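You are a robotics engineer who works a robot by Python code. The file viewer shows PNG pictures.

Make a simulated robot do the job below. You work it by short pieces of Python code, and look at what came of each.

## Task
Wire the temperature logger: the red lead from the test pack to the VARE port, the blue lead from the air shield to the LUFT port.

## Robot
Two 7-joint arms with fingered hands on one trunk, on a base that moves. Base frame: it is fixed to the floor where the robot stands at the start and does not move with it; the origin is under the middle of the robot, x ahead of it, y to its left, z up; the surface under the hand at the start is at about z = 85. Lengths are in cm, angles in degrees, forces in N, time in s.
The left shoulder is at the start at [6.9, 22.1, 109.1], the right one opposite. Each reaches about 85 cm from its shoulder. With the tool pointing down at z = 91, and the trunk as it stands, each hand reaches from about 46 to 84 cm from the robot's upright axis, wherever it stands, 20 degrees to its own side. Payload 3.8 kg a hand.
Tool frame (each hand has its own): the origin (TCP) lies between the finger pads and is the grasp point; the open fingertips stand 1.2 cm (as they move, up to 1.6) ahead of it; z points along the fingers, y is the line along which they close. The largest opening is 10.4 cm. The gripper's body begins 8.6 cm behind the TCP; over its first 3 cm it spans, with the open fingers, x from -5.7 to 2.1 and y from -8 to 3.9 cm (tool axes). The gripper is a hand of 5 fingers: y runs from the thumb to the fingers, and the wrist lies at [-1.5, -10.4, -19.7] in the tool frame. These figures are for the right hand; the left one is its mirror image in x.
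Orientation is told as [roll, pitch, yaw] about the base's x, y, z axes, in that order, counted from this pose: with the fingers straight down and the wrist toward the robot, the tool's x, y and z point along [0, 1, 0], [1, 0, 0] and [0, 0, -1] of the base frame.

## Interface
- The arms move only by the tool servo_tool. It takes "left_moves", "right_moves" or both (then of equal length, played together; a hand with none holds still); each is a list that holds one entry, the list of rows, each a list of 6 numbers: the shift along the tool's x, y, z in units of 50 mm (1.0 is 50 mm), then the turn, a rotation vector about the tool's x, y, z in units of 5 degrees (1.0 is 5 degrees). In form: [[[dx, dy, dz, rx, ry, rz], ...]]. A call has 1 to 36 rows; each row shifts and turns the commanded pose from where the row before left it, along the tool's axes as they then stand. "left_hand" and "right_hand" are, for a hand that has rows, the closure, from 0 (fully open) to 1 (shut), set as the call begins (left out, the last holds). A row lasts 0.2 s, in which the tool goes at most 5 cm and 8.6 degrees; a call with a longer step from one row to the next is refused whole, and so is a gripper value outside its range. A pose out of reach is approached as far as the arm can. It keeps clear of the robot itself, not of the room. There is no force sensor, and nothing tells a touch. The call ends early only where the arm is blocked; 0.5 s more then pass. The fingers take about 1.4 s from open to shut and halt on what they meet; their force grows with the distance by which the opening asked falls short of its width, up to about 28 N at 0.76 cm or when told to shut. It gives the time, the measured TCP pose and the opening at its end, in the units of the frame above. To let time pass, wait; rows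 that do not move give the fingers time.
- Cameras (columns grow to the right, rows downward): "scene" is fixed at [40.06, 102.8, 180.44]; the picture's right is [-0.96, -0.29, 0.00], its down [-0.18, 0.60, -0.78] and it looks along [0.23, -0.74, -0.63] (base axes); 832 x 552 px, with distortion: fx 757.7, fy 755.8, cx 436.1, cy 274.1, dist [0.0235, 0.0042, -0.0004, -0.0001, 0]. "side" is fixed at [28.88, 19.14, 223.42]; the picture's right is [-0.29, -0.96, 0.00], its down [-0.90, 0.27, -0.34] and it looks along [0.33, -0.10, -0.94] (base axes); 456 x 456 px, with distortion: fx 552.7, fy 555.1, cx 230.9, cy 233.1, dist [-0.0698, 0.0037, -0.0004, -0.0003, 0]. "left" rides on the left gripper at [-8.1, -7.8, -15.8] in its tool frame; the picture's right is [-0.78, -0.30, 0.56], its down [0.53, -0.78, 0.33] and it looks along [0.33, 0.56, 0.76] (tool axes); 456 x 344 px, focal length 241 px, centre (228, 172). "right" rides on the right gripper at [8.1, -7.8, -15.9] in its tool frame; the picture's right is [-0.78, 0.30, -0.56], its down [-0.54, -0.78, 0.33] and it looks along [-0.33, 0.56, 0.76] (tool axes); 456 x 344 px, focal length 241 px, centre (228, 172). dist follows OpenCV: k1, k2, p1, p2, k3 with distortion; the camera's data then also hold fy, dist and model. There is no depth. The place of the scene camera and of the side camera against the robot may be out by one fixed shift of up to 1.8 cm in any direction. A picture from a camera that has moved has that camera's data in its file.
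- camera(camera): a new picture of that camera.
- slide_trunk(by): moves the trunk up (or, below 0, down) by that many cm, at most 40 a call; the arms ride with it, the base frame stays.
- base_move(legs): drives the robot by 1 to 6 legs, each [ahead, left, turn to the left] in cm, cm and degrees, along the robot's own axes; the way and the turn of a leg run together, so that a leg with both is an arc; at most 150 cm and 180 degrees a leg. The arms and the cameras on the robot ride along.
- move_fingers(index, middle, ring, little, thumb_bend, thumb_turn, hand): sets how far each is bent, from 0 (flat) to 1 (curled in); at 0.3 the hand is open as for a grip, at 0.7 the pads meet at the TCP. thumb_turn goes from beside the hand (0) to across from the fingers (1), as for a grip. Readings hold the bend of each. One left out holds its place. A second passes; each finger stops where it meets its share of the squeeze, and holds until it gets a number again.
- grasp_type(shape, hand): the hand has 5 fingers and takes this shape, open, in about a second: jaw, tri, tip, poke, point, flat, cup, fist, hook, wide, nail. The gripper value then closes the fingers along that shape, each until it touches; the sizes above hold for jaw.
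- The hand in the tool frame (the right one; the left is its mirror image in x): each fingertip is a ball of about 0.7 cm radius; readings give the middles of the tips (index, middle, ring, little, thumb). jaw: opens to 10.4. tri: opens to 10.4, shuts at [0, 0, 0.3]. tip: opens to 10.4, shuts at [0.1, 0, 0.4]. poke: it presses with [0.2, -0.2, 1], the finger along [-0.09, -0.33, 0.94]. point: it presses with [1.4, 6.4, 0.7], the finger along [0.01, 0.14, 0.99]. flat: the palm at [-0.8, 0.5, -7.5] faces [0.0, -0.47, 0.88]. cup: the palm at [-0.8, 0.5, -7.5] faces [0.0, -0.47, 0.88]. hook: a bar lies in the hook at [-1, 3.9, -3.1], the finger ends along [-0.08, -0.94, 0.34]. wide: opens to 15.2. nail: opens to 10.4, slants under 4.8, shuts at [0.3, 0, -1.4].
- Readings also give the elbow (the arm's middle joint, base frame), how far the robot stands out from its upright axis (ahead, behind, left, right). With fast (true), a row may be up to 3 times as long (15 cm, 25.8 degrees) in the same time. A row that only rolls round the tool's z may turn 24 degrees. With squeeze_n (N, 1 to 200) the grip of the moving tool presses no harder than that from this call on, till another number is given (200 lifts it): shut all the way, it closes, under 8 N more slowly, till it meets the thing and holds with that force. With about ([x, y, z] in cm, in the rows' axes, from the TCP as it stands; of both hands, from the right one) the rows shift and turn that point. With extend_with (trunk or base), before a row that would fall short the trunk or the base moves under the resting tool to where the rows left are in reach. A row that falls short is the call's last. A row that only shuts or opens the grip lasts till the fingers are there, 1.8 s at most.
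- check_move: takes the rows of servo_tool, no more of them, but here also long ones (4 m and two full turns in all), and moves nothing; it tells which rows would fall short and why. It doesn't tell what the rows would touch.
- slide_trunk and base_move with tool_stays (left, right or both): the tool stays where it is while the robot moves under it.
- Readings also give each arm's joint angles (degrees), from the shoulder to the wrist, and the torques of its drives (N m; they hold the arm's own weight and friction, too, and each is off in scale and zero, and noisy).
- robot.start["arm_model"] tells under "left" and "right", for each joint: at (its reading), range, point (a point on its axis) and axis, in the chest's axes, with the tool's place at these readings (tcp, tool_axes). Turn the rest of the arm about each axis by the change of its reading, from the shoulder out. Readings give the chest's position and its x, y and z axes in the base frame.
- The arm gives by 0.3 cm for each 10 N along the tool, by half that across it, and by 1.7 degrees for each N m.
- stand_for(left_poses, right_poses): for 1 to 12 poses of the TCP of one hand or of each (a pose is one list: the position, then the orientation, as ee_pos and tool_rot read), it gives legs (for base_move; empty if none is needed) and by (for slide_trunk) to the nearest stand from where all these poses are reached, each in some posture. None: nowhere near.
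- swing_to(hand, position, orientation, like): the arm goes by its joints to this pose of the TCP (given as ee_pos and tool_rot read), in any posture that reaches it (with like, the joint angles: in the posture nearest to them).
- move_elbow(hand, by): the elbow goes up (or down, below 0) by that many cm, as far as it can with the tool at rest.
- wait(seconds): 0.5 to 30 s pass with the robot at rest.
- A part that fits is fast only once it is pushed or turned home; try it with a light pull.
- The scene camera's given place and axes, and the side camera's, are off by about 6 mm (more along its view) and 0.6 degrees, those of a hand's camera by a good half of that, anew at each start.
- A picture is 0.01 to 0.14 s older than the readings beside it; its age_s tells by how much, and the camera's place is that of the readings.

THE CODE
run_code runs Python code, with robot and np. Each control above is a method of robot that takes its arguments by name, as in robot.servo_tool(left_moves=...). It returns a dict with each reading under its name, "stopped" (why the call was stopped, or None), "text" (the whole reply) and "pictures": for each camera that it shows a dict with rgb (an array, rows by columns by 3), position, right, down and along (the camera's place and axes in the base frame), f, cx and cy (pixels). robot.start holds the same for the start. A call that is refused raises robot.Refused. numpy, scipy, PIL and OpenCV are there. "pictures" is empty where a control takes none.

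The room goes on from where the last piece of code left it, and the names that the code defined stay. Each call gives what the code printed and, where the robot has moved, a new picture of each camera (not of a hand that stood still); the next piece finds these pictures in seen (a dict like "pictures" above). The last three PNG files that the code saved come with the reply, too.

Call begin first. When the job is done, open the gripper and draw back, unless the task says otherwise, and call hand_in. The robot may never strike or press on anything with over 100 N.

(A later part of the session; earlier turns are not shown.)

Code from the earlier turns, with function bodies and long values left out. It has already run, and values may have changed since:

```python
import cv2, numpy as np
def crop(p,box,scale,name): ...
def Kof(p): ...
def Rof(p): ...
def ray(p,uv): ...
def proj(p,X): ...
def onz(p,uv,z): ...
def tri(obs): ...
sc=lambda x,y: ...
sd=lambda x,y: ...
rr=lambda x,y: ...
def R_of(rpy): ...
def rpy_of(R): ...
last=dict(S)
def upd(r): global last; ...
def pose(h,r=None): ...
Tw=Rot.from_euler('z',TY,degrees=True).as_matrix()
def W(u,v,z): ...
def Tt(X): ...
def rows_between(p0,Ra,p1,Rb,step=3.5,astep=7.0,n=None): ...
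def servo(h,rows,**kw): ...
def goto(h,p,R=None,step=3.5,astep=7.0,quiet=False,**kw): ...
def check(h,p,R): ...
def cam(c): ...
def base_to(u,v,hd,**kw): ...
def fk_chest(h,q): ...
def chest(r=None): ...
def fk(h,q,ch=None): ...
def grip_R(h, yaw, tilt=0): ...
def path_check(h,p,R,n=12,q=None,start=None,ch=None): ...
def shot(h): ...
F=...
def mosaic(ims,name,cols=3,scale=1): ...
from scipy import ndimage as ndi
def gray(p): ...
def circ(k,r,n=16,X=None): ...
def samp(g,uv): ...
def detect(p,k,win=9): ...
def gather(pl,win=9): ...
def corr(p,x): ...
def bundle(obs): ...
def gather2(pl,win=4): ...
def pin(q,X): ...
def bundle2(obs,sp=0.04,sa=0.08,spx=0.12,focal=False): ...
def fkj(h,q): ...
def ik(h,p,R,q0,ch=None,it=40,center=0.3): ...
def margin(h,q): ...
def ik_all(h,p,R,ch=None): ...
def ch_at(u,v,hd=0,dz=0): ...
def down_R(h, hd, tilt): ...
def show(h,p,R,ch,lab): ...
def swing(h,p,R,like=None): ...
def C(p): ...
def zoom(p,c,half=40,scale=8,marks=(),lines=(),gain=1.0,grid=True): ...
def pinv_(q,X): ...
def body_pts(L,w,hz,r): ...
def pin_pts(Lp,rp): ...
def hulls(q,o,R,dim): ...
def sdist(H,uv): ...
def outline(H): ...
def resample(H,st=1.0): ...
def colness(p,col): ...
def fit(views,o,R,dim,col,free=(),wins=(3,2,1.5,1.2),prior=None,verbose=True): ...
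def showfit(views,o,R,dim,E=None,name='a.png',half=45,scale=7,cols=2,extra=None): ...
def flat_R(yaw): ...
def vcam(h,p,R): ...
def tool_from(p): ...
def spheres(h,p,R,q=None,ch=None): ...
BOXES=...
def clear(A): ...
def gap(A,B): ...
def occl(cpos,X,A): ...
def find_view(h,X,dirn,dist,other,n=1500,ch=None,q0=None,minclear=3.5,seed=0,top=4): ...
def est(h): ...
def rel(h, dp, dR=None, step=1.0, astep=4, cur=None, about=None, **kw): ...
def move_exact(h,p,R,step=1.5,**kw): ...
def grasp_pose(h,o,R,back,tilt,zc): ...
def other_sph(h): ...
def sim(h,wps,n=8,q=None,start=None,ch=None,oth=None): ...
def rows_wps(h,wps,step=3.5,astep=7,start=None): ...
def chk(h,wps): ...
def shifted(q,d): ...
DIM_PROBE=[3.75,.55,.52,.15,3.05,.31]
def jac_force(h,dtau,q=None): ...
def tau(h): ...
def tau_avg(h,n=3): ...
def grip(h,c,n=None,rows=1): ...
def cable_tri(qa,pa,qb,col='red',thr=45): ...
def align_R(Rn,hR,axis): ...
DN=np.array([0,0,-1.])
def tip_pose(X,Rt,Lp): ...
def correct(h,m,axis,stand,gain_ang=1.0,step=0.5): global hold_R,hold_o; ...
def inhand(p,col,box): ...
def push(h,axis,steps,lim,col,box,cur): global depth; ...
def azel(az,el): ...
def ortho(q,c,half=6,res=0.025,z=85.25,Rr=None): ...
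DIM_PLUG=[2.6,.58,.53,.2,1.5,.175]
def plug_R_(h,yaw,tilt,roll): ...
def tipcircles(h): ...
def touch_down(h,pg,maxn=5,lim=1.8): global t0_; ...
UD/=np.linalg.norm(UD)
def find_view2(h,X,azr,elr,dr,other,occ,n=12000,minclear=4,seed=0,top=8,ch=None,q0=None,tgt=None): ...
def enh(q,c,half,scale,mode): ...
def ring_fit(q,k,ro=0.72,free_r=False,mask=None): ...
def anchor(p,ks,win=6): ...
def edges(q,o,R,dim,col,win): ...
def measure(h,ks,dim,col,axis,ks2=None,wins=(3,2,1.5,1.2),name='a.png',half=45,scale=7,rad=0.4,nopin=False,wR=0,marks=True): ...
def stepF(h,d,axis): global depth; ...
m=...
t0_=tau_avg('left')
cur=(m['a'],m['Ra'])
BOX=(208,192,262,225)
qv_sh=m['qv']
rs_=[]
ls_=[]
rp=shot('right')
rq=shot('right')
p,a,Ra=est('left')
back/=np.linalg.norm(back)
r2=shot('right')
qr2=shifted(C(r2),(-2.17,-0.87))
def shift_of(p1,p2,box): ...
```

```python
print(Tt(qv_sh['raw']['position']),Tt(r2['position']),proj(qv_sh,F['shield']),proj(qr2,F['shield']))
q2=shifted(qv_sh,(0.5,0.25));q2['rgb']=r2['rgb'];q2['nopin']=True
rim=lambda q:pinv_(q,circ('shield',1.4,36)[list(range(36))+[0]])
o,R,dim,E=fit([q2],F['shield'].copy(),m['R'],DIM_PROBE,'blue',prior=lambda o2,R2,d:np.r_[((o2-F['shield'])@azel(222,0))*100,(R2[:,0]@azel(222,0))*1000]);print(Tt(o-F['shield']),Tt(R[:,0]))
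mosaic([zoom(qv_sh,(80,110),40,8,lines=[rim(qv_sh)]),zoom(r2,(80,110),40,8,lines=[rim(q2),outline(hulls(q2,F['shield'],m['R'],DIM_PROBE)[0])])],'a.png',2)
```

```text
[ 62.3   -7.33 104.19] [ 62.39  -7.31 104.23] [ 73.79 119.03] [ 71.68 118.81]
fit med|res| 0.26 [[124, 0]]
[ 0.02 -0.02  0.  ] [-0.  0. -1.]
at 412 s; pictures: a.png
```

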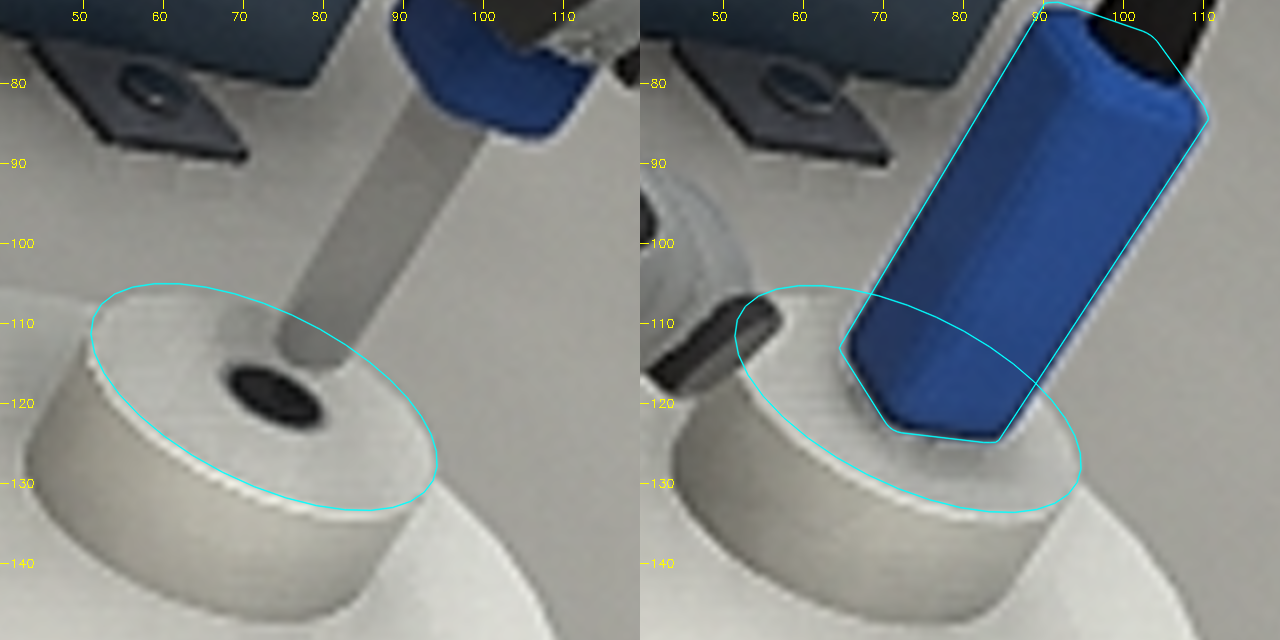

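```python
BOXES['shield']=((72.6,1,85),(79.2,7.6,93));BOXES['bprobe']=((74,2.5,93),(81,12,102));BOXES['rprobe']=((70,55,85),(79,67,100.5));BOXES['rplug']=((78.5,24,88.6),(83,25.5,90.2))
w=[(W(76,-14,104),Tw@R_of((0,-15,20))),(W(62,-12,111),Tw@R_of((0,0,10)))]
sim('right',w)
for p,R in w: goto('right',p,R,step=2.5,astep=6)
w=[(W(67,10,103),down_R('left',-15,40)),(W(64,30,110),Tw@R_of((0,-10,-25))),(W(63,42,112),Tw@R_of((0,0,-10)))]
sim('left',w)
for p,R in w: goto('left',p,R,step=2.5,astep=6)
base_to(14,47,0)
print(Tt(pose('left')[0]),Tt(pose('right')[0]))
sh=cam('side');print(Tt(onz(sh,(128,254),85.5)),Tt(onz(sh,(142,252.5),85.5)))
```

```text
sim [ 76. -14. 104.] ikerr 0.00 margin 41 |q6| 34 gap 9.5 {'table': 9.1, 'logger': 27.0, 'pack': 60.8, 'shield': 9.1, 'wall': 26.3, 'board': 15.7, 'fan': 19.4, 'bprobe': 8.5, 'rprobe': 61.0, 'rplug': 31.7} [ 86.  67. -53.  99.  79. -62.  10.]
  sim [ 62. -12. 111.] ikerr 0.00 margin 22 |q6| 66 gap 15.2 {'table': 17.6, 'logger': 34.1, 'pack': 67.4, 'shield': 17.8, 'wall': 30.0, 'board': 16.7, 'fan': 19.6, 'bprobe': 14.9, 'rprobe': 65.3, 'rplug': 39.3} [104.  71. -54. 115.  87. -93.  32.]
right at [ 76.11 -14.3  103.86] err [ 0.11 -0.3  -0.14] ang err 0.12 w 3.28 q [89.3, 68.4, -56.7, 99.5, 80.4, -60.7, 10.2]
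right at [ 61.76 -11.98 110.91] err [-0.24  0.02 -0.09] ang err 0.36 w 3.28 q [100.0, 71.3, -49.9, 116.0, 86.0, -94.0, 32.1]
  sim [ 67.  10. 103.] ikerr 0.00 margin 28 |q6| 32 gap 15.6 {'table': 10.5, 'logger': 15.4, 'pack': 24.7, 'shield': 2.6, 'wall': 35.3, 'board': 39.2, 'fan': 53.7, 'bprobe': 1.3, 'rprobe': 17.2, 'rplug': 16.5} [ 99.  40. -75. 116.  75. -46. -41.]
  sim [ 64.  30. 110.] ikerr 0.00 margin 19 |q6| 49 gap 18.9 {'table': 17.6, 'logger': 17.5, 'pack': 28.3, 'shield': 11.9, 'wall': 39.3, 'board': 46.8, 'fan': 60.0, 'bprobe': 6.6, 'rprobe': 20.3, 'rplug': 19.3} [105.  62. -61. 121.  81. -78.  35.]
  sim [ 63.  42. 112.] ikerr 0.00 margin 23 |q6| 80 gap 28.4 {'table': 21.2, 'logger': 21.0, 'pack': 25.4, 'shield': 29.1, 'wall': 39.9, 'board': 64.6, 'fan': 80.8, 'bprobe': 21.3, 'rprobe': 17.4, 'rplug': 23.8} [112.  71. -63. 113.  88. -92.  32.]
left at [ 66.84  10.03 102.85] err [-0.16  0.03 -0.15] ang err 0.32 w 2.87 q [106.0, 41.9, -82.8, 116.5, 76.7, -41.3, -39.2]
left at [ 64.18  29.81 110.35] err [ 0.18 -0.19  0.35] ang err 0.31 w 2.87 q [115.3, 63.5, -71.7, 120.4, 84.6, -74.5, 35.8]
left at [ 62.76  42.19 111.8 ] err [-0.24  0.19 -0.2 ] ang err 0.41 w 2.87 q [116.7, 72.4, -68.3, 113.2, 89.4, -89.6, 31.9]
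base [13.91 46.86] -0.5999999999999979
[ 62.48  73.89 111.8 ] [ 61.03  19.69 110.93]
[61.28 59.26 85.5 ] [62.02 55.65 85.5 ]
at 426 s; pictures: scene, right, left, side
```

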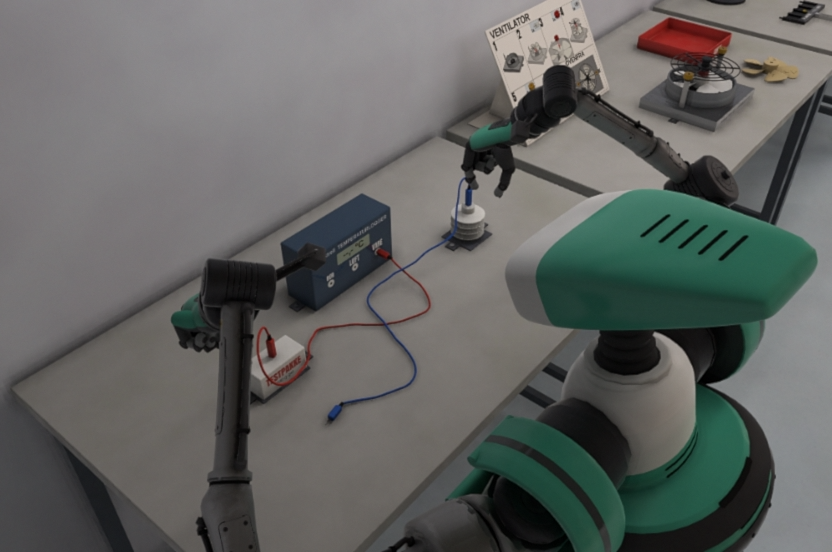

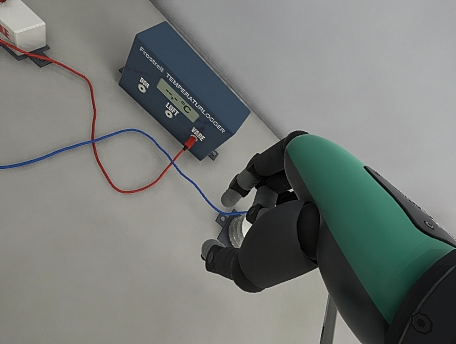

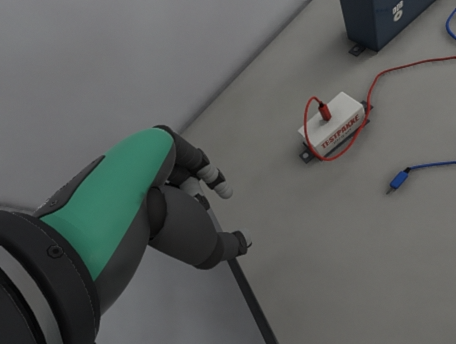

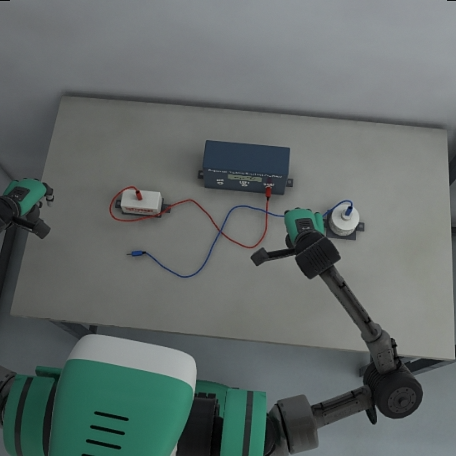

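```python
w=[(W(62,42,100),grip_R('right',98,10)),(W(62,54.5,91.5),grip_R('right',100,28))]
sim('right',w+[(W(62.4,56.6,86.1),grip_R('right',100,32))]);t=chk('right',w)
vs=[]
for p,R in w: goto('right',p,R,step=2,astep=5,right_hand=0.74);vs.append(shot('right'));print(Tt(last['right_elbow']))
V=[C(p) for p in vs]
for q in V:
    c=colness(q,'blue');lab,n=ndi.label(ndi.binary_opening(c>45,np.ones((6,6))));print([Tt(onz(q,np.array(ndi.center_of_mass(lab==i+1))[::-1],85.6)).round(1).tolist() for i in range(n)])
mosaic([zoom(q,proj(q,W(62.4,57,85.6)),45,6) for q in V],'a.png',2)
```

```text
sim [ 62.  42. 100.] ikerr 0.00 margin 20 |q6| 81 gap 18.7 {'table': 13.8, 'logger': 17.0, 'pack': 17.2, 'shield': 23.6, 'wall': 40.9, 'board': 50.3, 'fan': 47.6, 'bprobe': 15.8, 'rprobe': 12.3, 'rplug': 21.2} [103.  47. -75. 123.  69. -81.  71.]
  sim [62.  54.5 91.5] ikerr 0.00 margin 21 |q6| 62 gap 17.9 {'table': 5.3, 'logger': 16.5, 'pack': 7.9, 'shield': 22.7, 'wall': 40.7, 'board': 50.3, 'fan': 52.2, 'bprobe': 21.6, 'rprobe': 2.8, 'rplug': 21.5} [ 90.  35. -81. 117.  52. -62.  87.]
  sim [62.4 56.6 86.1] ikerr 0.00 margin 27 |q6| 56 gap 18.8 {'table': -0.0, 'logger': 17.0, 'pack': 6.0, 'shield': 21.9, 'wall': 40.2, 'board': 51.9, 'fan': 56.0, 'bprobe': 21.5, 'rprobe': 2.2, 'rplug': 25.0} [ 80.  32. -81. 113.  43. -56.  88.]
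  check: every row is in reach
right at [ 62.04  41.67 100.17] err [ 0.04 -0.33  0.17] ang err 0.22 w 2.48 q [93.2, 44.1, -63.5, 122.9, 65.1, -88.1, 68.4]
[ 43.3    5.95 107.47]
right at [62.09 54.73 91.35] err [ 0.09  0.23 -0.15] ang err 0.14 w 2.48 q [79.8, 32.0, -71.3, 117.1, 48.3, -68.1, 81.6]
[ 44.91  11.44 101.05]
[[62.7, 58.0, 85.6]]
[[62.7, 57.9, 85.6]]
at 431 s; pictures: scene, right, side, a.png
```

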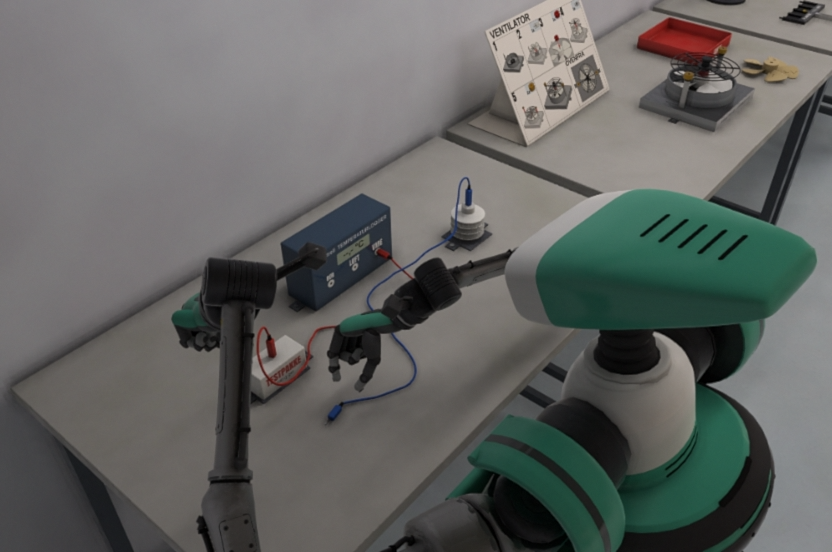

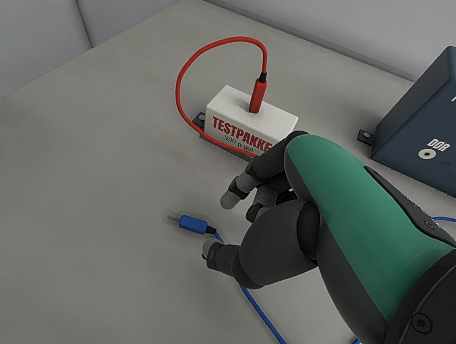

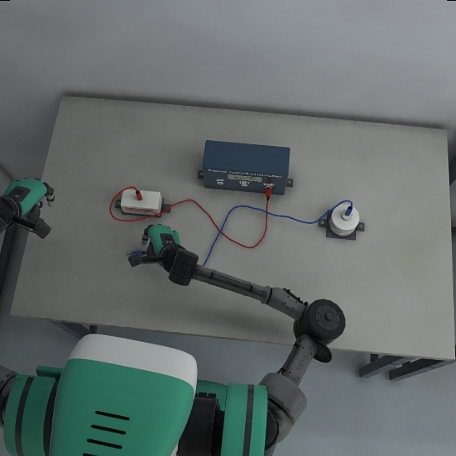

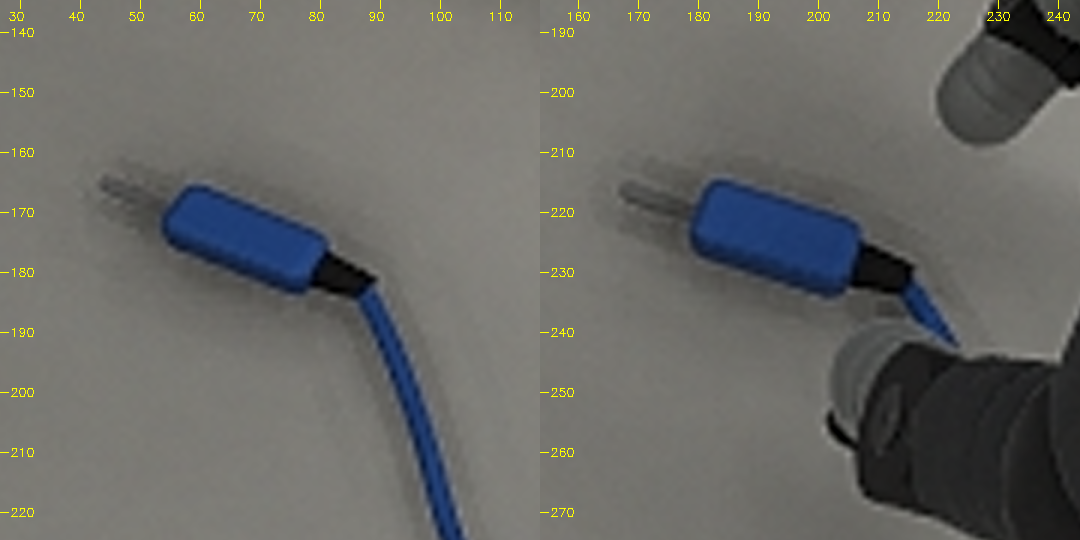

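```python
o,R,dim,E=fit(V,W(62.45,59.2,85.57),flat_R(101),DIM_PLUG,'blue',wins=(4,3,2,1.5,1.2),prior=lambda o2,R2,d:np.r_[R2[2,:2]*300,(o2[2]-85.57)*30])
print(Tt(o),Tt(R[:,0]));plug_o,plug_R=o.copy(),R.copy()
pg,Rg=grasp_pose('right',plug_o,plug_R,1.55,33,85.88)
l1=move_exact('right',pg+[0,0,2],Rg,step=1.0)
o,R,dim,E=fit([C(l1)],plug_o,plug_R,DIM_PLUG,'blue',prior=lambda o2,R2,d:np.r_[R2[2,:2]*300,(o2[2]-85.57)*100]);print(Tt(o),Tt(R[:,0]))
plug_o,plug_R=(o+plug_o)/2,R.copy()
pg,Rg=grasp_pose('right',plug_o,plug_R,1.55,33,85.88)
l2=move_exact('right',pg+[0,0,0.3],Rg,step=0.5)
print(last['right_joint angles'],Tt(last['right_elbow']),clear(spheres('right',*pose('right'),last['right_joint angles'])))
mosaic([zoom(l,(215,222),40,8,gain=1.2,lines=[outline(H) for H in hulls(C(l),plug_o,plug_R,DIM_PLUG)]) for l in(l1,l2)],'a.png',2)
```

```text
fit med|res| 0.33 [[62, 21], [64, 26]]
[62.38 59.12 85.56] [-0.21  0.98 -0.  ]
right cam-pose [62.67 57.26 88.12] err [-0.09 -0.14 -0.02] ang [-0.28 -0.08  0.33] ee err [-0.15 -0.11  0.05]
fit med|res| 0.17 [[62, 21]]
[62.3  59.04 85.57] [-0.21  0.98 -0.  ]
right cam-pose [62.75 57.49 86.4 ] err [ 0.05  0.14 -0.03] ang [ 0.22  0.21 -0.16] ee err [-0.02  0.08 -0.  ]
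[72.8, 29.4, -73.3, 111.2, 43.0, -58.1, 80.6] [44.42 12.84 97.5 ] {'table': 0.3, 'logger': 17.1, 'pack': 5.7, 'shield': 22.1, 'wall': 39.9, 'board': 54.4, 'fan': 58.3, 'bprobe': 22.5, 'rprobe': 1.9, 'rplug': 25.0}
at 433 s; pictures: scene, right, side, a.png
```

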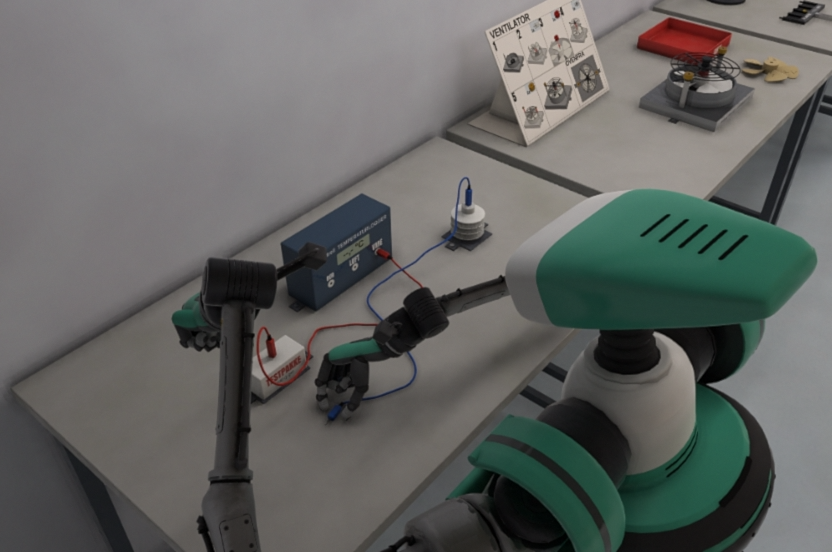

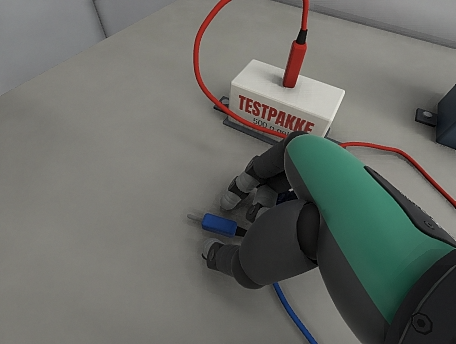

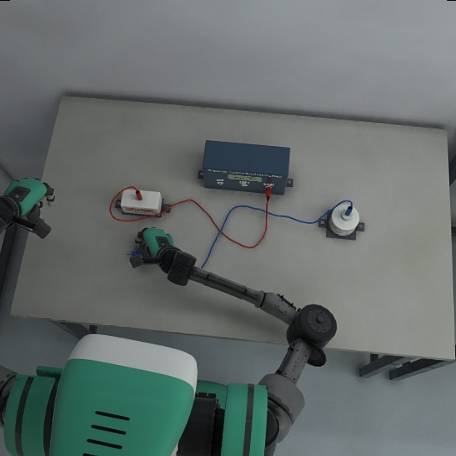

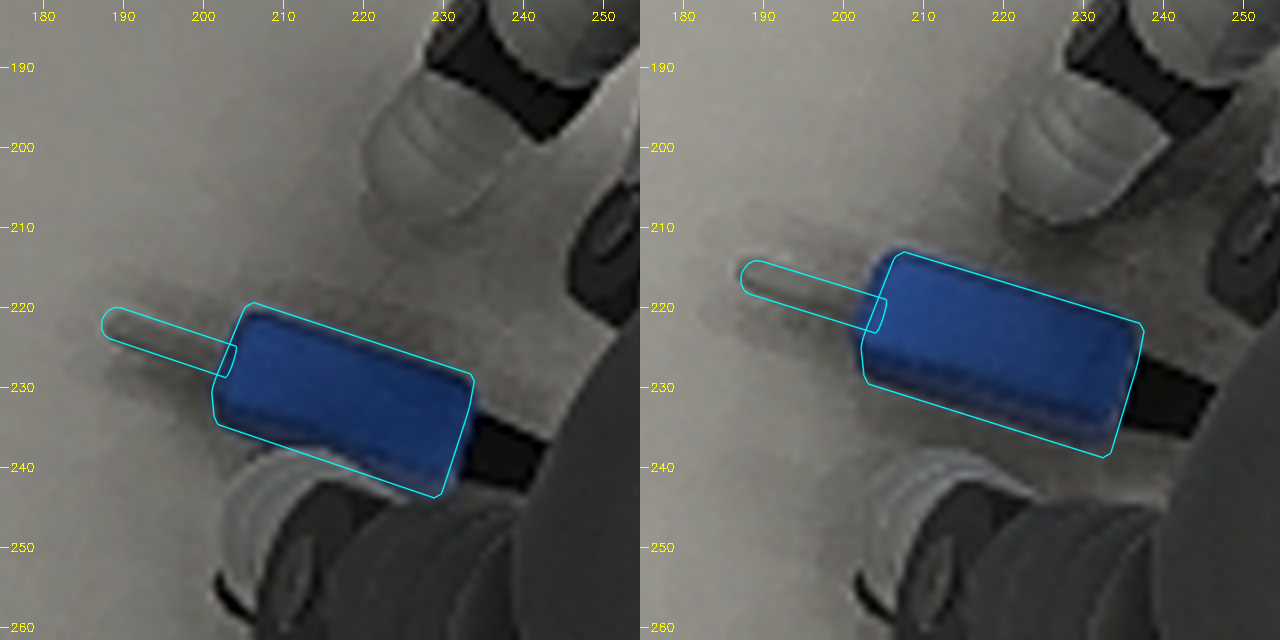

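```python
rel('right',-plug_R[:,0]*0.05)
l0=touch_down('right',pg)
grip('right',1.0,6,4);l1=shot('right')
grip('right',1.0,22,4);l2=shot('right')
print(jac_force('right',tau_avg('right',2)-t0_))
a,Ra=tool_from(l2)
o,R,dim,E=fit([C(l2)],plug_o,plug_R,DIM_PLUG,'blue',wins=(4,3,2,1.5,1.2),prior=lambda o2,R2,d:np.r_[R2[2,:2]*300,(o2[2]-85.57)*100])
hold_o,hold_R=Ra.T@(o-a),Ra.T@R;print(hold_o,hold_R[:,0])
rel('right',[0,0,4],step=0.6)
l3=shot('right');a,Ra=tool_from(l3);print(last['right_width'])
mosaic([zoom(l,(215,222),35,6,gain=1.3) for l in(l0,l2)]+[zoom(l3,(215,222),35,6,gain=1.3,lines=[outline(H) for H in hulls(C(l3),a+Ra@hold_o,Ra@hold_R,DIM_PLUG)])],'a.png',3)
```

```text
[0.04 0.06 0.11] F [ 0.27 -0.32  0.11] [0.01, 2.0, 0.38] [-0.02, -2.15, 0.31] 2.48
[0.06 0.08 0.07] F [ 0.17 -0.19  0.01] [0.01, 2.0, 0.38] [-0.02, -2.15, 0.31] 2.48
[0.12 0.   0.05] F [0.44 0.1  1.71] [0.01, 2.0, 0.38] [-0.06, -2.1, 0.29] 2.46
[ 0.11 -0.03  0.04] F [-0.29 -1.04  3.22] [0.01, 2.0, 0.38] [0.03, -2.13, 0.32] 2.54
right width 0.84 [0.08, 1.1, 0.25] [0.12, -1.19, 0.35] [0.66, 0.95, 0.98, 0.99, 0.66, 1.0]
right width 0.73 [0.07, 0.97, 0.36] [0.1, -1.12, 0.32] [0.67, 1.0, 1.0, 1.0, 0.67, 1.0]
[0.4  0.65 1.81]
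fit med|res| 0.21 [[46, 27]]
[ 1.15 -0.08  1.44] [ 0.84 -0.01  0.55]
0.66
at 448 s; pictures: scene, right, side, a.png
```

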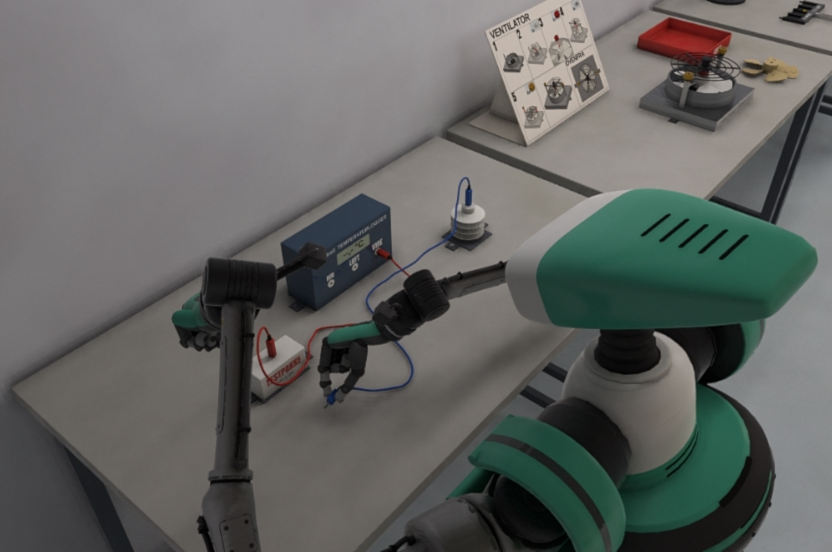

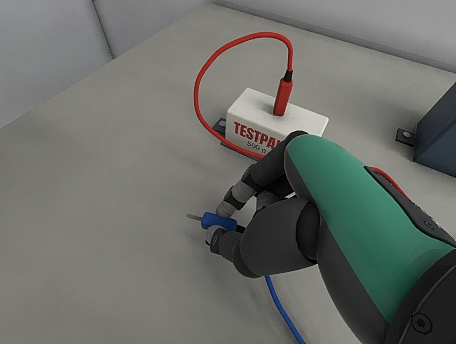

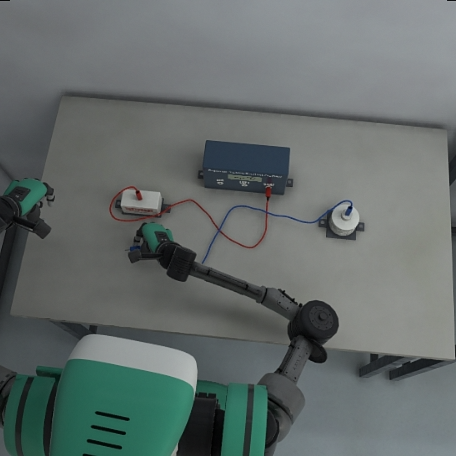

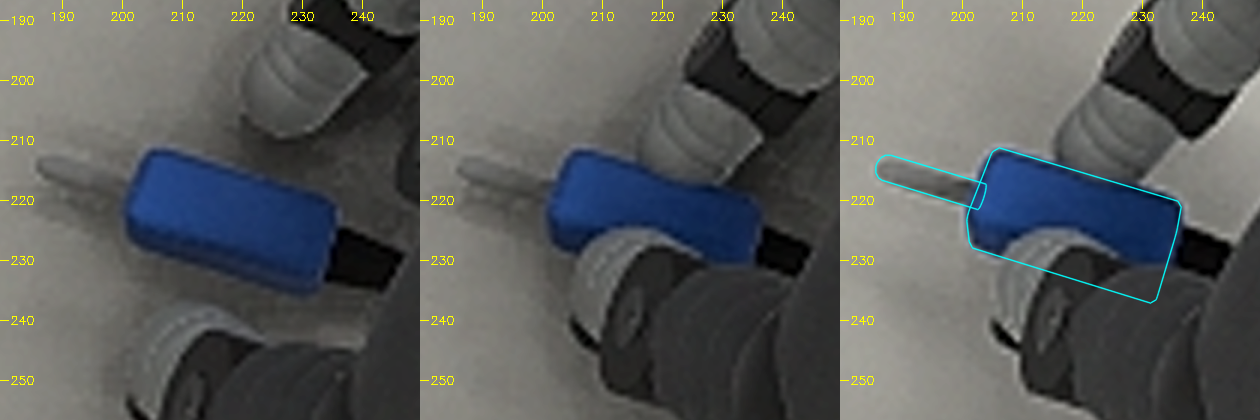

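```python
Ri=align_R(plug_R_('right',0,33,12),hold_R,UD)
p_a=tip_pose(F['LUFT']-UD*4.0,Ri,1.5)
w=[(W(63,48,93),plug_R_('right',80,25,0)),(W(69,38,93),plug_R_('right',40,27,8)),(W(73,33,91.5),plug_R_('right',15,31,12)),(p_a,Ri)]
sim('right',w+[(p_a+UD*5.5,Ri)]);chk('right',w)
for bu,bv in[(12,52),(14,55),(11,56)]:
    ch=ch_at(bu,bv);print(bu,bv,[ik('right',p_a+UD*d,Ri,[85,30,-70,86,40,-100,150],ch)[0].round() for d in(0,5.5)])
```

```text
sim [63. 48. 93.] ikerr 0.00 margin 20 |q6| 64 gap 18.2 {'table': 4.1, 'logger': 15.6, 'pack': 6.5, 'shield': 22.0, 'wall': 39.9, 'board': 51.4, 'fan': 54.2, 'bprobe': 22.1, 'rprobe': 1.9, 'rplug': 21.0} [ 86.  39. -74. 124.  45. -81. 100.]
  sim [69. 38. 93.] ikerr 0.00 margin 20 |q6| 83 gap 19.9 {'table': 6.7, 'logger': 10.7, 'pack': 10.7, 'shield': 23.7, 'wall': 35.7, 'board': 50.6, 'fan': 53.0, 'bprobe': 19.6, 'rprobe': 8.9, 'rplug': 11.6} [ 94.  42. -80. 116.  50. -94. 130.]
  sim [73.  33.  91.5] ikerr 0.00 margin 17 |q6| 94 gap 26.9 {'table': 5.1, 'logger': 8.6, 'pack': 15.4, 'shield': 19.3, 'wall': 33.6, 'board': 50.6, 'fan': 53.0, 'bprobe': 14.9, 'rprobe': 14.5, 'rplug': 6.1} [ 96.  41. -84. 107.  49. -98. 151.]
  sim [75.75 31.12 89.95] ikerr 0.00 margin 10 |q6| 99 gap 28.6 {'table': 3.5, 'logger': 6.2, 'pack': 17.4, 'shield': 17.7, 'wall': 31.2, 'board': 50.8, 'fan': 53.9, 'bprobe': 13.3, 'rprobe': 14.0, 'rplug': 3.3} [  90.   34.  -80.   97.   43. -105.  160.]
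  sim [81.25 31.07 89.95] ikerr 0.00 margin 10 |q6| 99 gap 28.6 {'table': 3.5, 'logger': 0.7, 'pack': 17.5, 'shield': 17.6, 'wall': 25.7, 'board': 52.1, 'fan': 56.6, 'bprobe': 13.2, 'rprobe': 13.0, 'rplug': 1.6} [  89.   27.  -76.   82.   38. -101.  152.]
  check: every row is in reach
12 52 [array([  86.,   39.,  -73.,   96.,   39., -103.,  152.]), array([ 87.,  32., -72.,  80.,  37., -98., 145.])]
14 55 [array([  85.,   46.,  -72.,  103.,   41., -103.,  152.]), array([ 86.,  39., -71.,  88.,  38., -98., 146.])]
11 56 [array([  85.,   44.,  -71.,   95.,   39., -100.,  148.]), array([ 87.,  35., -70.,  79.,  37., -94., 141.])]
at 448 s; pictures: scene, side
```

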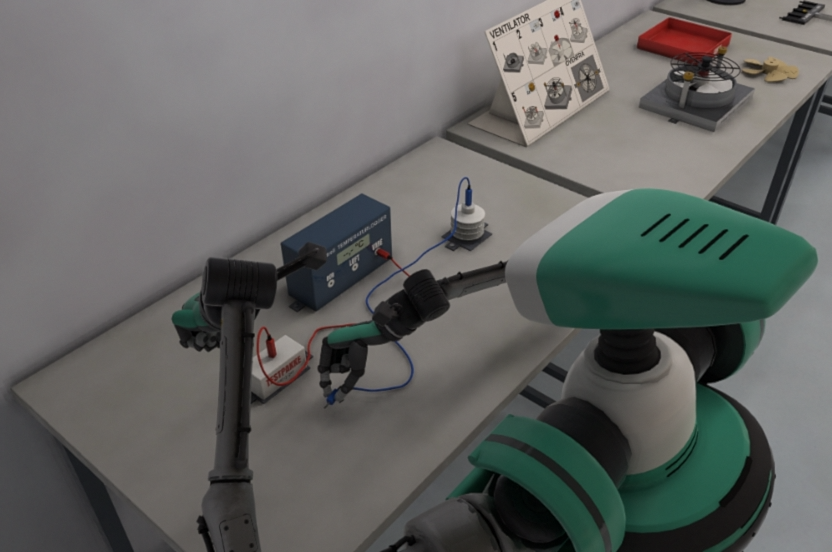

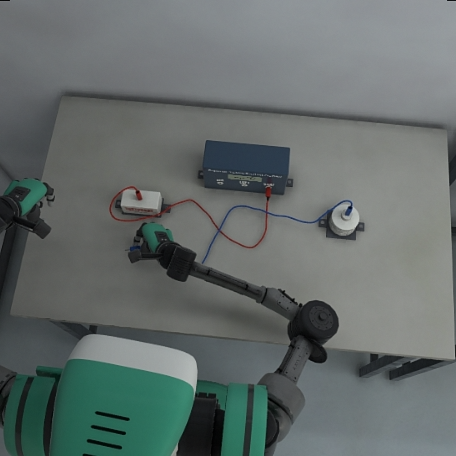

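```python
for p,R in w[:-1]: goto('right',p,R,step=1.0,astep=4);print('   elbow',Tt(last['right_elbow']))
r1=move_exact('right',p_a,Ri,step=0.7);print(last['right_joint angles'],Tt(last['right_elbow']))
oth=np.r_[other_sph('left'),spheres('right',p_a+UD*5.5,Ri)]
occ=np.r_[spheres('right',p_a+UD*3.7,Ri),[np.r_[W(76,58,88),5]],[np.r_[W(76,58,94),2]]]
vw=find_view2('left',F['LUFT']-UD*1.5,(100,140),(5,35),(17,34),oth,occ,tgt=F['LUFT']-UD*0.8,n=16000,minclear=3.5)
```

```text
right at [63.07 48.05 93.15] err [0.07 0.05 0.15] ang err 0.14 w 0.65 q [80.3, 36.8, -68.5, 124.3, 42.0, -84.7, 97.3]
   elbow [ 43.74   9.44 101.7 ]
right at [69.21 38.07 93.09] err [0.21 0.07 0.09] ang err 0.28 w 0.65 q [79.5, 38.4, -64.0, 116.2, 40.7, -101.1, 122.7]
   elbow [ 43.68   8.46 101.96]
right at [72.7  32.93 91.27] err [-0.3  -0.07 -0.23] ang err 0.27 w 0.65 q [77.2, 36.4, -63.0, 108.1, 35.5, -107.6, 140.9]
   elbow [ 43.91   9.23 100.58]
right cam-pose [75.7  31.14 90.22] err [-0.05  0.01  0.27] ang [-0.12 -0.09 -0.11] ee err [ 0.07 -0.04  0.38]
[77.2, 29.8, -63.4, 97.4, 29.5, -112.4, 151.3] [45.37 12.21 99.83]
[105.  32.  33.] [89.69 49.01 98.5 ] [ 20. -22. -78.] [ 94.  14. -59.  38. 106. -55. -71.] [357.  82.] {'logger': 4.5, 'rprobe': 4.3} 11.4
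[121.  35.  32.] [ 85.16  45.6  105.74] [ 44. -23. -86.] [ 95.  31. -71.  79.  90. -31. -51.] [402. 106.] {'logger': 7.9, 'rprobe': 5.7} 4.4
[102.  32.  34.] [88.85 51.06 95.83] [  9. -18. -72.] [ 97.   8. -60.  24. 106. -64. -69.] [332.  72.] {'logger': 5.5, 'rprobe': 4.6} 13.8
[102.  32.  33.] [ 87.86  44.14 106.76] [  67.    9. -117.] [  96.   20.  -64.   60.  105.  -49. -117.] [304.  46.] {'logger': 7.9, 'rprobe': 4.0} 4.6
at 456 s; pictures: scene, right, side
```

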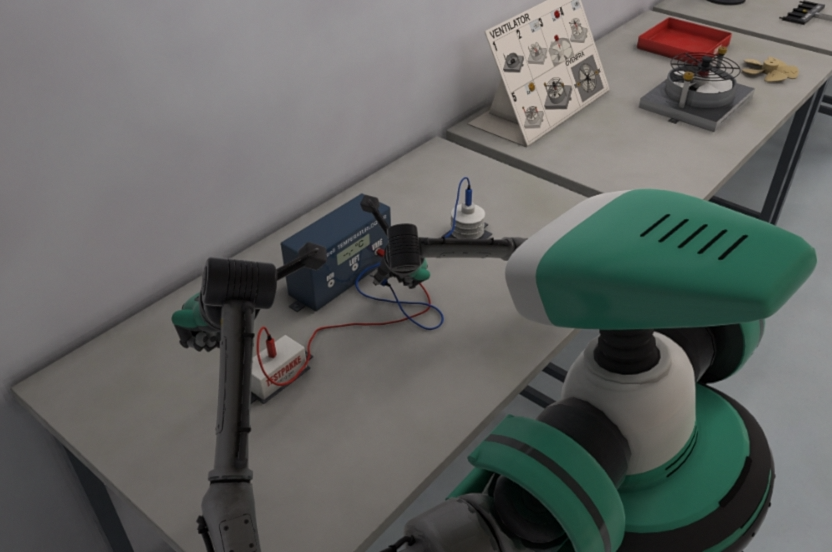

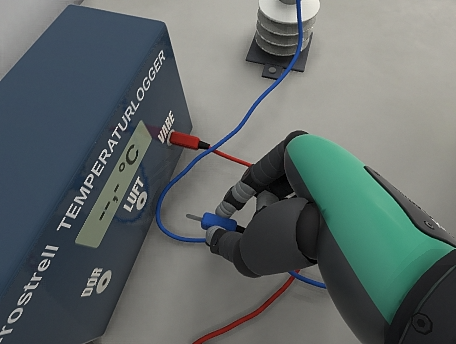

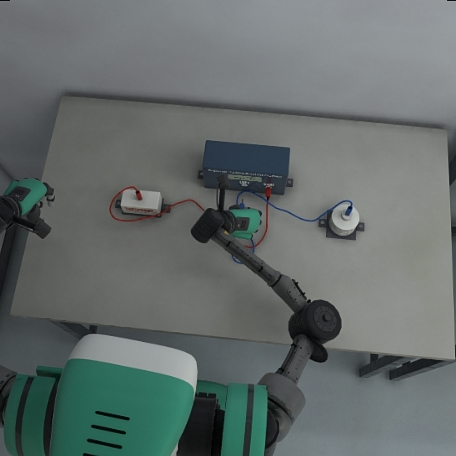

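```python
sc1=cam('scene');qs=dict(sc1);d=detect(qs,'LUFT',9);print(d,proj(qs,F['LUFT']));qs=shifted(qs,d[0]-proj(qs,F['LUFT']))
qr=anchor(r1,['LUFT'])
def cable_tri(qa,pa,qb,col,thr,tr=(14,30)):
    for uv in pa:
        o_,v=ray(qa,uv);ts=np.arange(*tr,0.05);U=proj(qb,o_+np.outer(ts,v));s=samp(colness(qb,col),U);m_=s>thr
        lab,n=ndi.label(m_);print(uv,[Tt(o_+v*ts[lab==i+1].mean()).round(1).tolist() for i in range(n)])
cable_tri(qr,[(232,134),(212,149),(195,161),(175,180),(163,195),(158,212),(163,228),(180,238),(200,241)],qs,'blue',38)
mosaic([zoom(qs,(380,280),50,6,gain=1.5),zoom(qr,(180,195),60,5,gain=1.2)],'a.png',2)
```

```text
(array([354.63, 266.57]), np.float64(19.60601918328058)) [354.15 270.56]
right anchor shift [[0.06, -1.02]]
(232, 134) []
(212, 149) []
(195, 161) []
(175, 180) []
(163, 195) [[81.9, 30.0, 88.0]]
(158, 212) [[82.0, 31.5, 87.4]]
(163, 228) [[80.4, 32.9, 89.3]]
(180, 238) [[78.0, 33.5, 92.4]]
(200, 241) []
at 456 s; pictures: a.png
```

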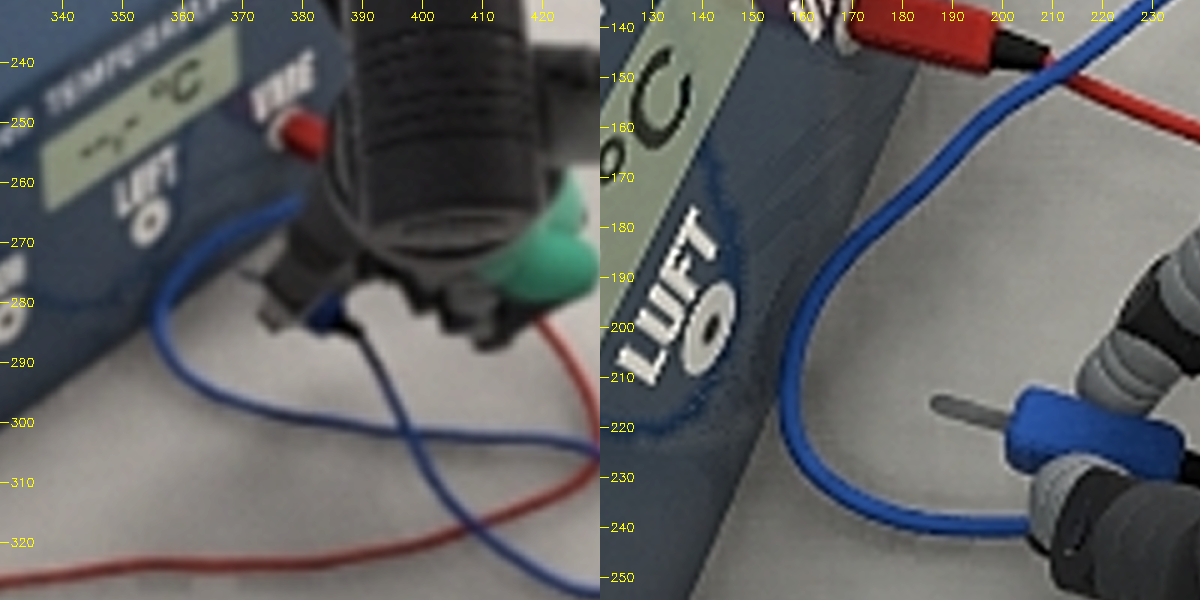

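```python
w=[(W(70,34,95),plug_R_('right',30,28,10)),(W(60,40,102),plug_R_('right',65,20,0)),(W(56,44,104),plug_R_('right',75,18,0))]
sim('right',w);t=chk('right',w)
for p,R in w: goto('right',p,R,step=1.0,astep=4);print('   elbow',Tt(last['right_elbow']))
```

```text
sim [70. 34. 95.] ikerr 0.00 margin 4 |q6| 98 gap 27.9 {'table': 4.5, 'logger': 6.9, 'pack': 17.7, 'shield': 17.9, 'wall': 31.9, 'board': 50.2, 'fan': 51.9, 'bprobe': 13.5, 'rprobe': 15.0, 'rplug': 4.0} [ 96.  45. -78. 116.  53. -98. 135.]
  sim [ 60.  40. 102.] ikerr 0.00 margin 12 |q6| 91 gap 18.4 {'table': 9.5, 'logger': 11.5, 'pack': 18.7, 'shield': 22.0, 'wall': 36.4, 'board': 50.1, 'fan': 51.6, 'bprobe': 16.9, 'rprobe': 17.0, 'rplug': 11.6} [117.  48. -85. 132.  68. -91. 114.]
  sim [ 56.  44. 104.] ikerr 0.00 margin 11 |q6| 88 gap 14.9 {'table': 16.1, 'logger': 20.7, 'pack': 21.3, 'shield': 31.2, 'wall': 43.9, 'board': 50.9, 'fan': 52.8, 'bprobe': 25.6, 'rprobe': 16.1, 'rplug': 24.4} [125.  43. -85. 133.  76. -88. 111.]
  check: every row is in reach
right at [70.08 33.95 94.93] err [ 0.08 -0.05 -0.07] ang err 0.20 w 0.95 q [80.1, 41.0, -60.6, 115.3, 42.6, -105.6, 127.6]
   elbow [ 42.86   7.37 102.57]
right at [ 60.06  40.2  102.05] err [0.06 0.2  0.05] ang err 0.25 w 0.85 q [94.8, 42.9, -63.1, 131.3, 58.4, -104.5, 107.6]
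   elbow [ 43.65   6.41 108.2 ]
right at [ 55.69  43.9  103.8 ] err [-0.31 -0.1  -0.2 ] ang err 0.10 w 0.84 q [104.4, 39.5, -66.3, 133.4, 67.8, -102.3, 107.0]
   elbow [ 44.51   8.02 111.92]
at 464 s; pictures: scene, right, side
```

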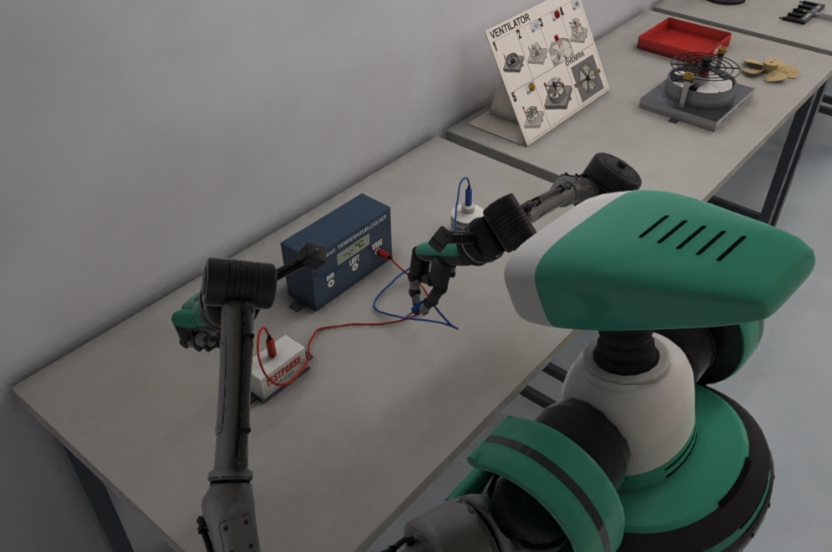

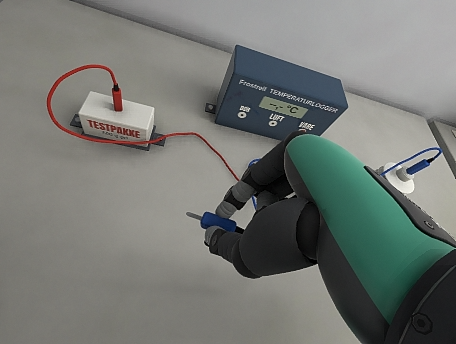

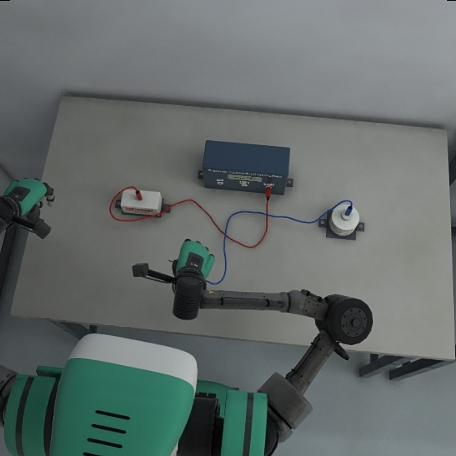

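```python
goto('left',W(64,86,112),Tw@R_of((0,0,0)),step=2.5)
w=[(W(54,52,107),plug_R_('right',85,18,0)),(W(53,57,109),plug_R_('right',90,18,0))]
sim('right',w);t=chk('right',w)
for p,R in w: goto('right',p,R,step=1.0,astep=4);print('   elbow',Tt(last['right_elbow']))
```

```text
left at [ 64.08  86.22 111.99] err [ 0.08  0.22 -0.01] ang err 0.17 w 2.87 q [114.1, 79.4, -66.7, 102.0, 85.3, -90.5, 21.8]
  sim [ 54.  52. 107.] ikerr 0.00 margin 11 |q6| 86 gap 19.9 {'table': 18.1, 'logger': 24.9, 'pack': 22.8, 'shield': 28.5, 'wall': 47.5, 'board': 50.9, 'fan': 54.9, 'bprobe': 25.2, 'rprobe': 14.7, 'rplug': 30.0} [127.  30. -82. 125.  80. -86. 108.]
  sim [ 53.  57. 109.] ikerr 0.00 margin 20 |q6| 84 gap 16.4 {'table': 21.1, 'logger': 29.0, 'pack': 24.1, 'shield': 33.9, 'wall': 49.0, 'board': 54.8, 'fan': 61.7, 'bprobe': 28.8, 'rprobe': 14.9, 'rplug': 36.1} [130.  21. -82. 117.  83. -84. 106.]
  check: every row is in reach
right at [ 54.08  52.04 106.8 ] err [ 0.08  0.04 -0.2 ] ang err 0.49 w 0.81 q [112.3, 25.4, -68.0, 124.0, 72.0, -99.6, 104.5]
   elbow [ 47.62  14.34 115.11]
right at [ 53.12  57.19 109.05] err [0.12 0.19 0.05] ang err 0.51 w 0.83 q [114.2, 16.5, -67.5, 116.3, 72.8, -98.4, 102.4]
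   elbow [ 48.56  18.71 116.9 ]
at 470 s; pictures: scene, right, left, side
```

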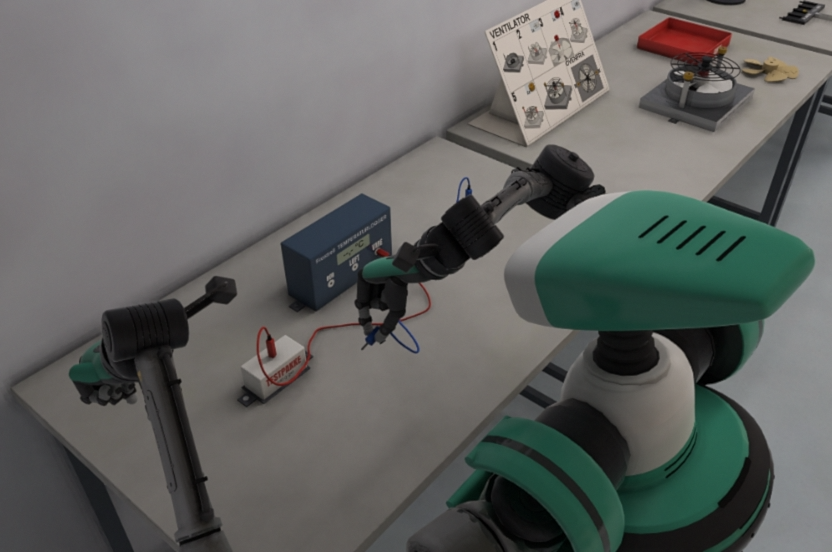

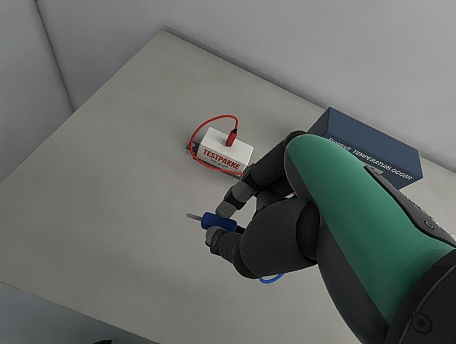

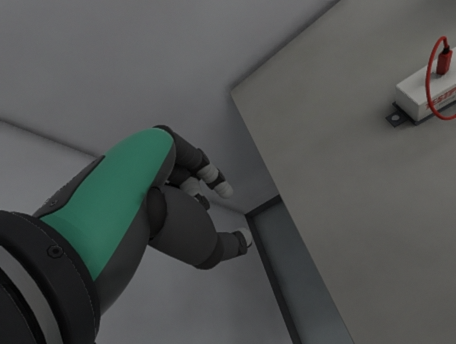

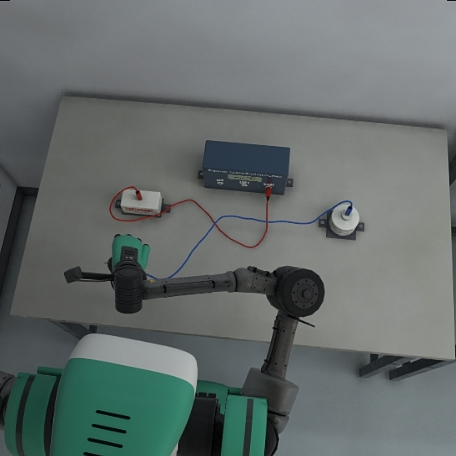

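```python
w=[(W(53,52,100),plug_R_('right',85,20,0)),(W(56,47,93),plug_R_('right',75,22,0))]
sim('right',w);t=chk('right',w)
for p,R in w: goto('right',p,R,step=1.0,astep=4);print('   elbow',Tt(last['right_elbow']))
s_a=cam('side')
w=[(W(66,45,97),plug_R_('right',50,25,5)),(W(73,38,96),plug_R_('right',25,30,10))]
sim('right',w)
for p,R in w: goto('right',p,R,step=1.0,astep=4);print('   elbow',Tt(last['right_elbow']))
s_b=cam('scene')
mosaic([zoom(s_a,(240,240),75,4,gain=1.3),zoom(s_b,(400,310),75,4,gain=1.4)],'a.png',2)
```

```text
sim [ 53.  52. 100.] ikerr 0.00 margin 11 |q6| 83 gap 16.8 {'table': 13.8, 'logger': 27.1, 'pack': 20.3, 'shield': 29.8, 'wall': 49.7, 'board': 53.1, 'fan': 59.4, 'bprobe': 24.5, 'rprobe': 12.9, 'rplug': 32.9} [121.  31. -88. 133.  69. -83. 116.]
  sim [56. 47. 93.] ikerr 0.00 margin 7 |q6| 83 gap 23.2 {'table': 6.8, 'logger': 22.3, 'pack': 16.5, 'shield': 27.3, 'wall': 47.1, 'board': 50.9, 'fan': 54.8, 'bprobe': 24.3, 'rprobe': 12.3, 'rplug': 26.1} [110.  39. -94. 137.  53. -84. 123.]
  check: every row is in reach
right at [ 52.98  51.57 100.  ] err [-0.02 -0.43  0.  ] ang err 0.36 w 0.93 q [105.2, 29.4, -75.1, 133.1, 62.1, -94.8, 110.9]
   elbow [ 47.2   12.54 111.74]
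right at [56.1  47.06 93.  ] err [0.1  0.06 0.  ] ang err 0.25 w 0.93 q [98.2, 38.7, -83.5, 137.0, 48.9, -91.1, 117.7]
   elbow [ 45.55   8.74 107.79]
  sim [66. 45. 97.] ikerr 0.00 margin 9 |q6| 91 gap 26.2 {'table': 7.3, 'logger': 13.4, 'pack': 12.4, 'shield': 24.5, 'wall': 38.1, 'board': 50.6, 'fan': 54.4, 'bprobe': 22.5, 'rprobe': 9.5, 'rplug': 20.2} [112.  33. -89. 116.  61. -92. 131.]
  sim [73. 38. 96.] ikerr 0.00 margin 21 |q6| 92 gap 27.5 {'table': 9.6, 'logger': 8.1, 'pack': 12.4, 'shield': 24.7, 'wall': 33.0, 'board': 51.3, 'fan': 56.4, 'bprobe': 19.3, 'rprobe': 9.8, 'rplug': 11.5} [111.  35. -92. 106.  60. -94. 146.]
right at [65.87 45.   96.95] err [-0.13 -0.   -0.05] ang err 0.17 w 0.93 q [100.3, 32.1, -78.3, 116.7, 54.0, -99.4, 126.9]
   elbow [ 46.95  11.47 109.11]
right at [73.13 38.21 96.09] err [0.13 0.21 0.09] ang err 0.43 w 0.94 q [98.3, 33.9, -77.9, 105.7, 50.5, -101.7, 141.0]
   elbow [ 46.73  10.67 107.99]
at 480 s; pictures: scene, right, side, a.png
```

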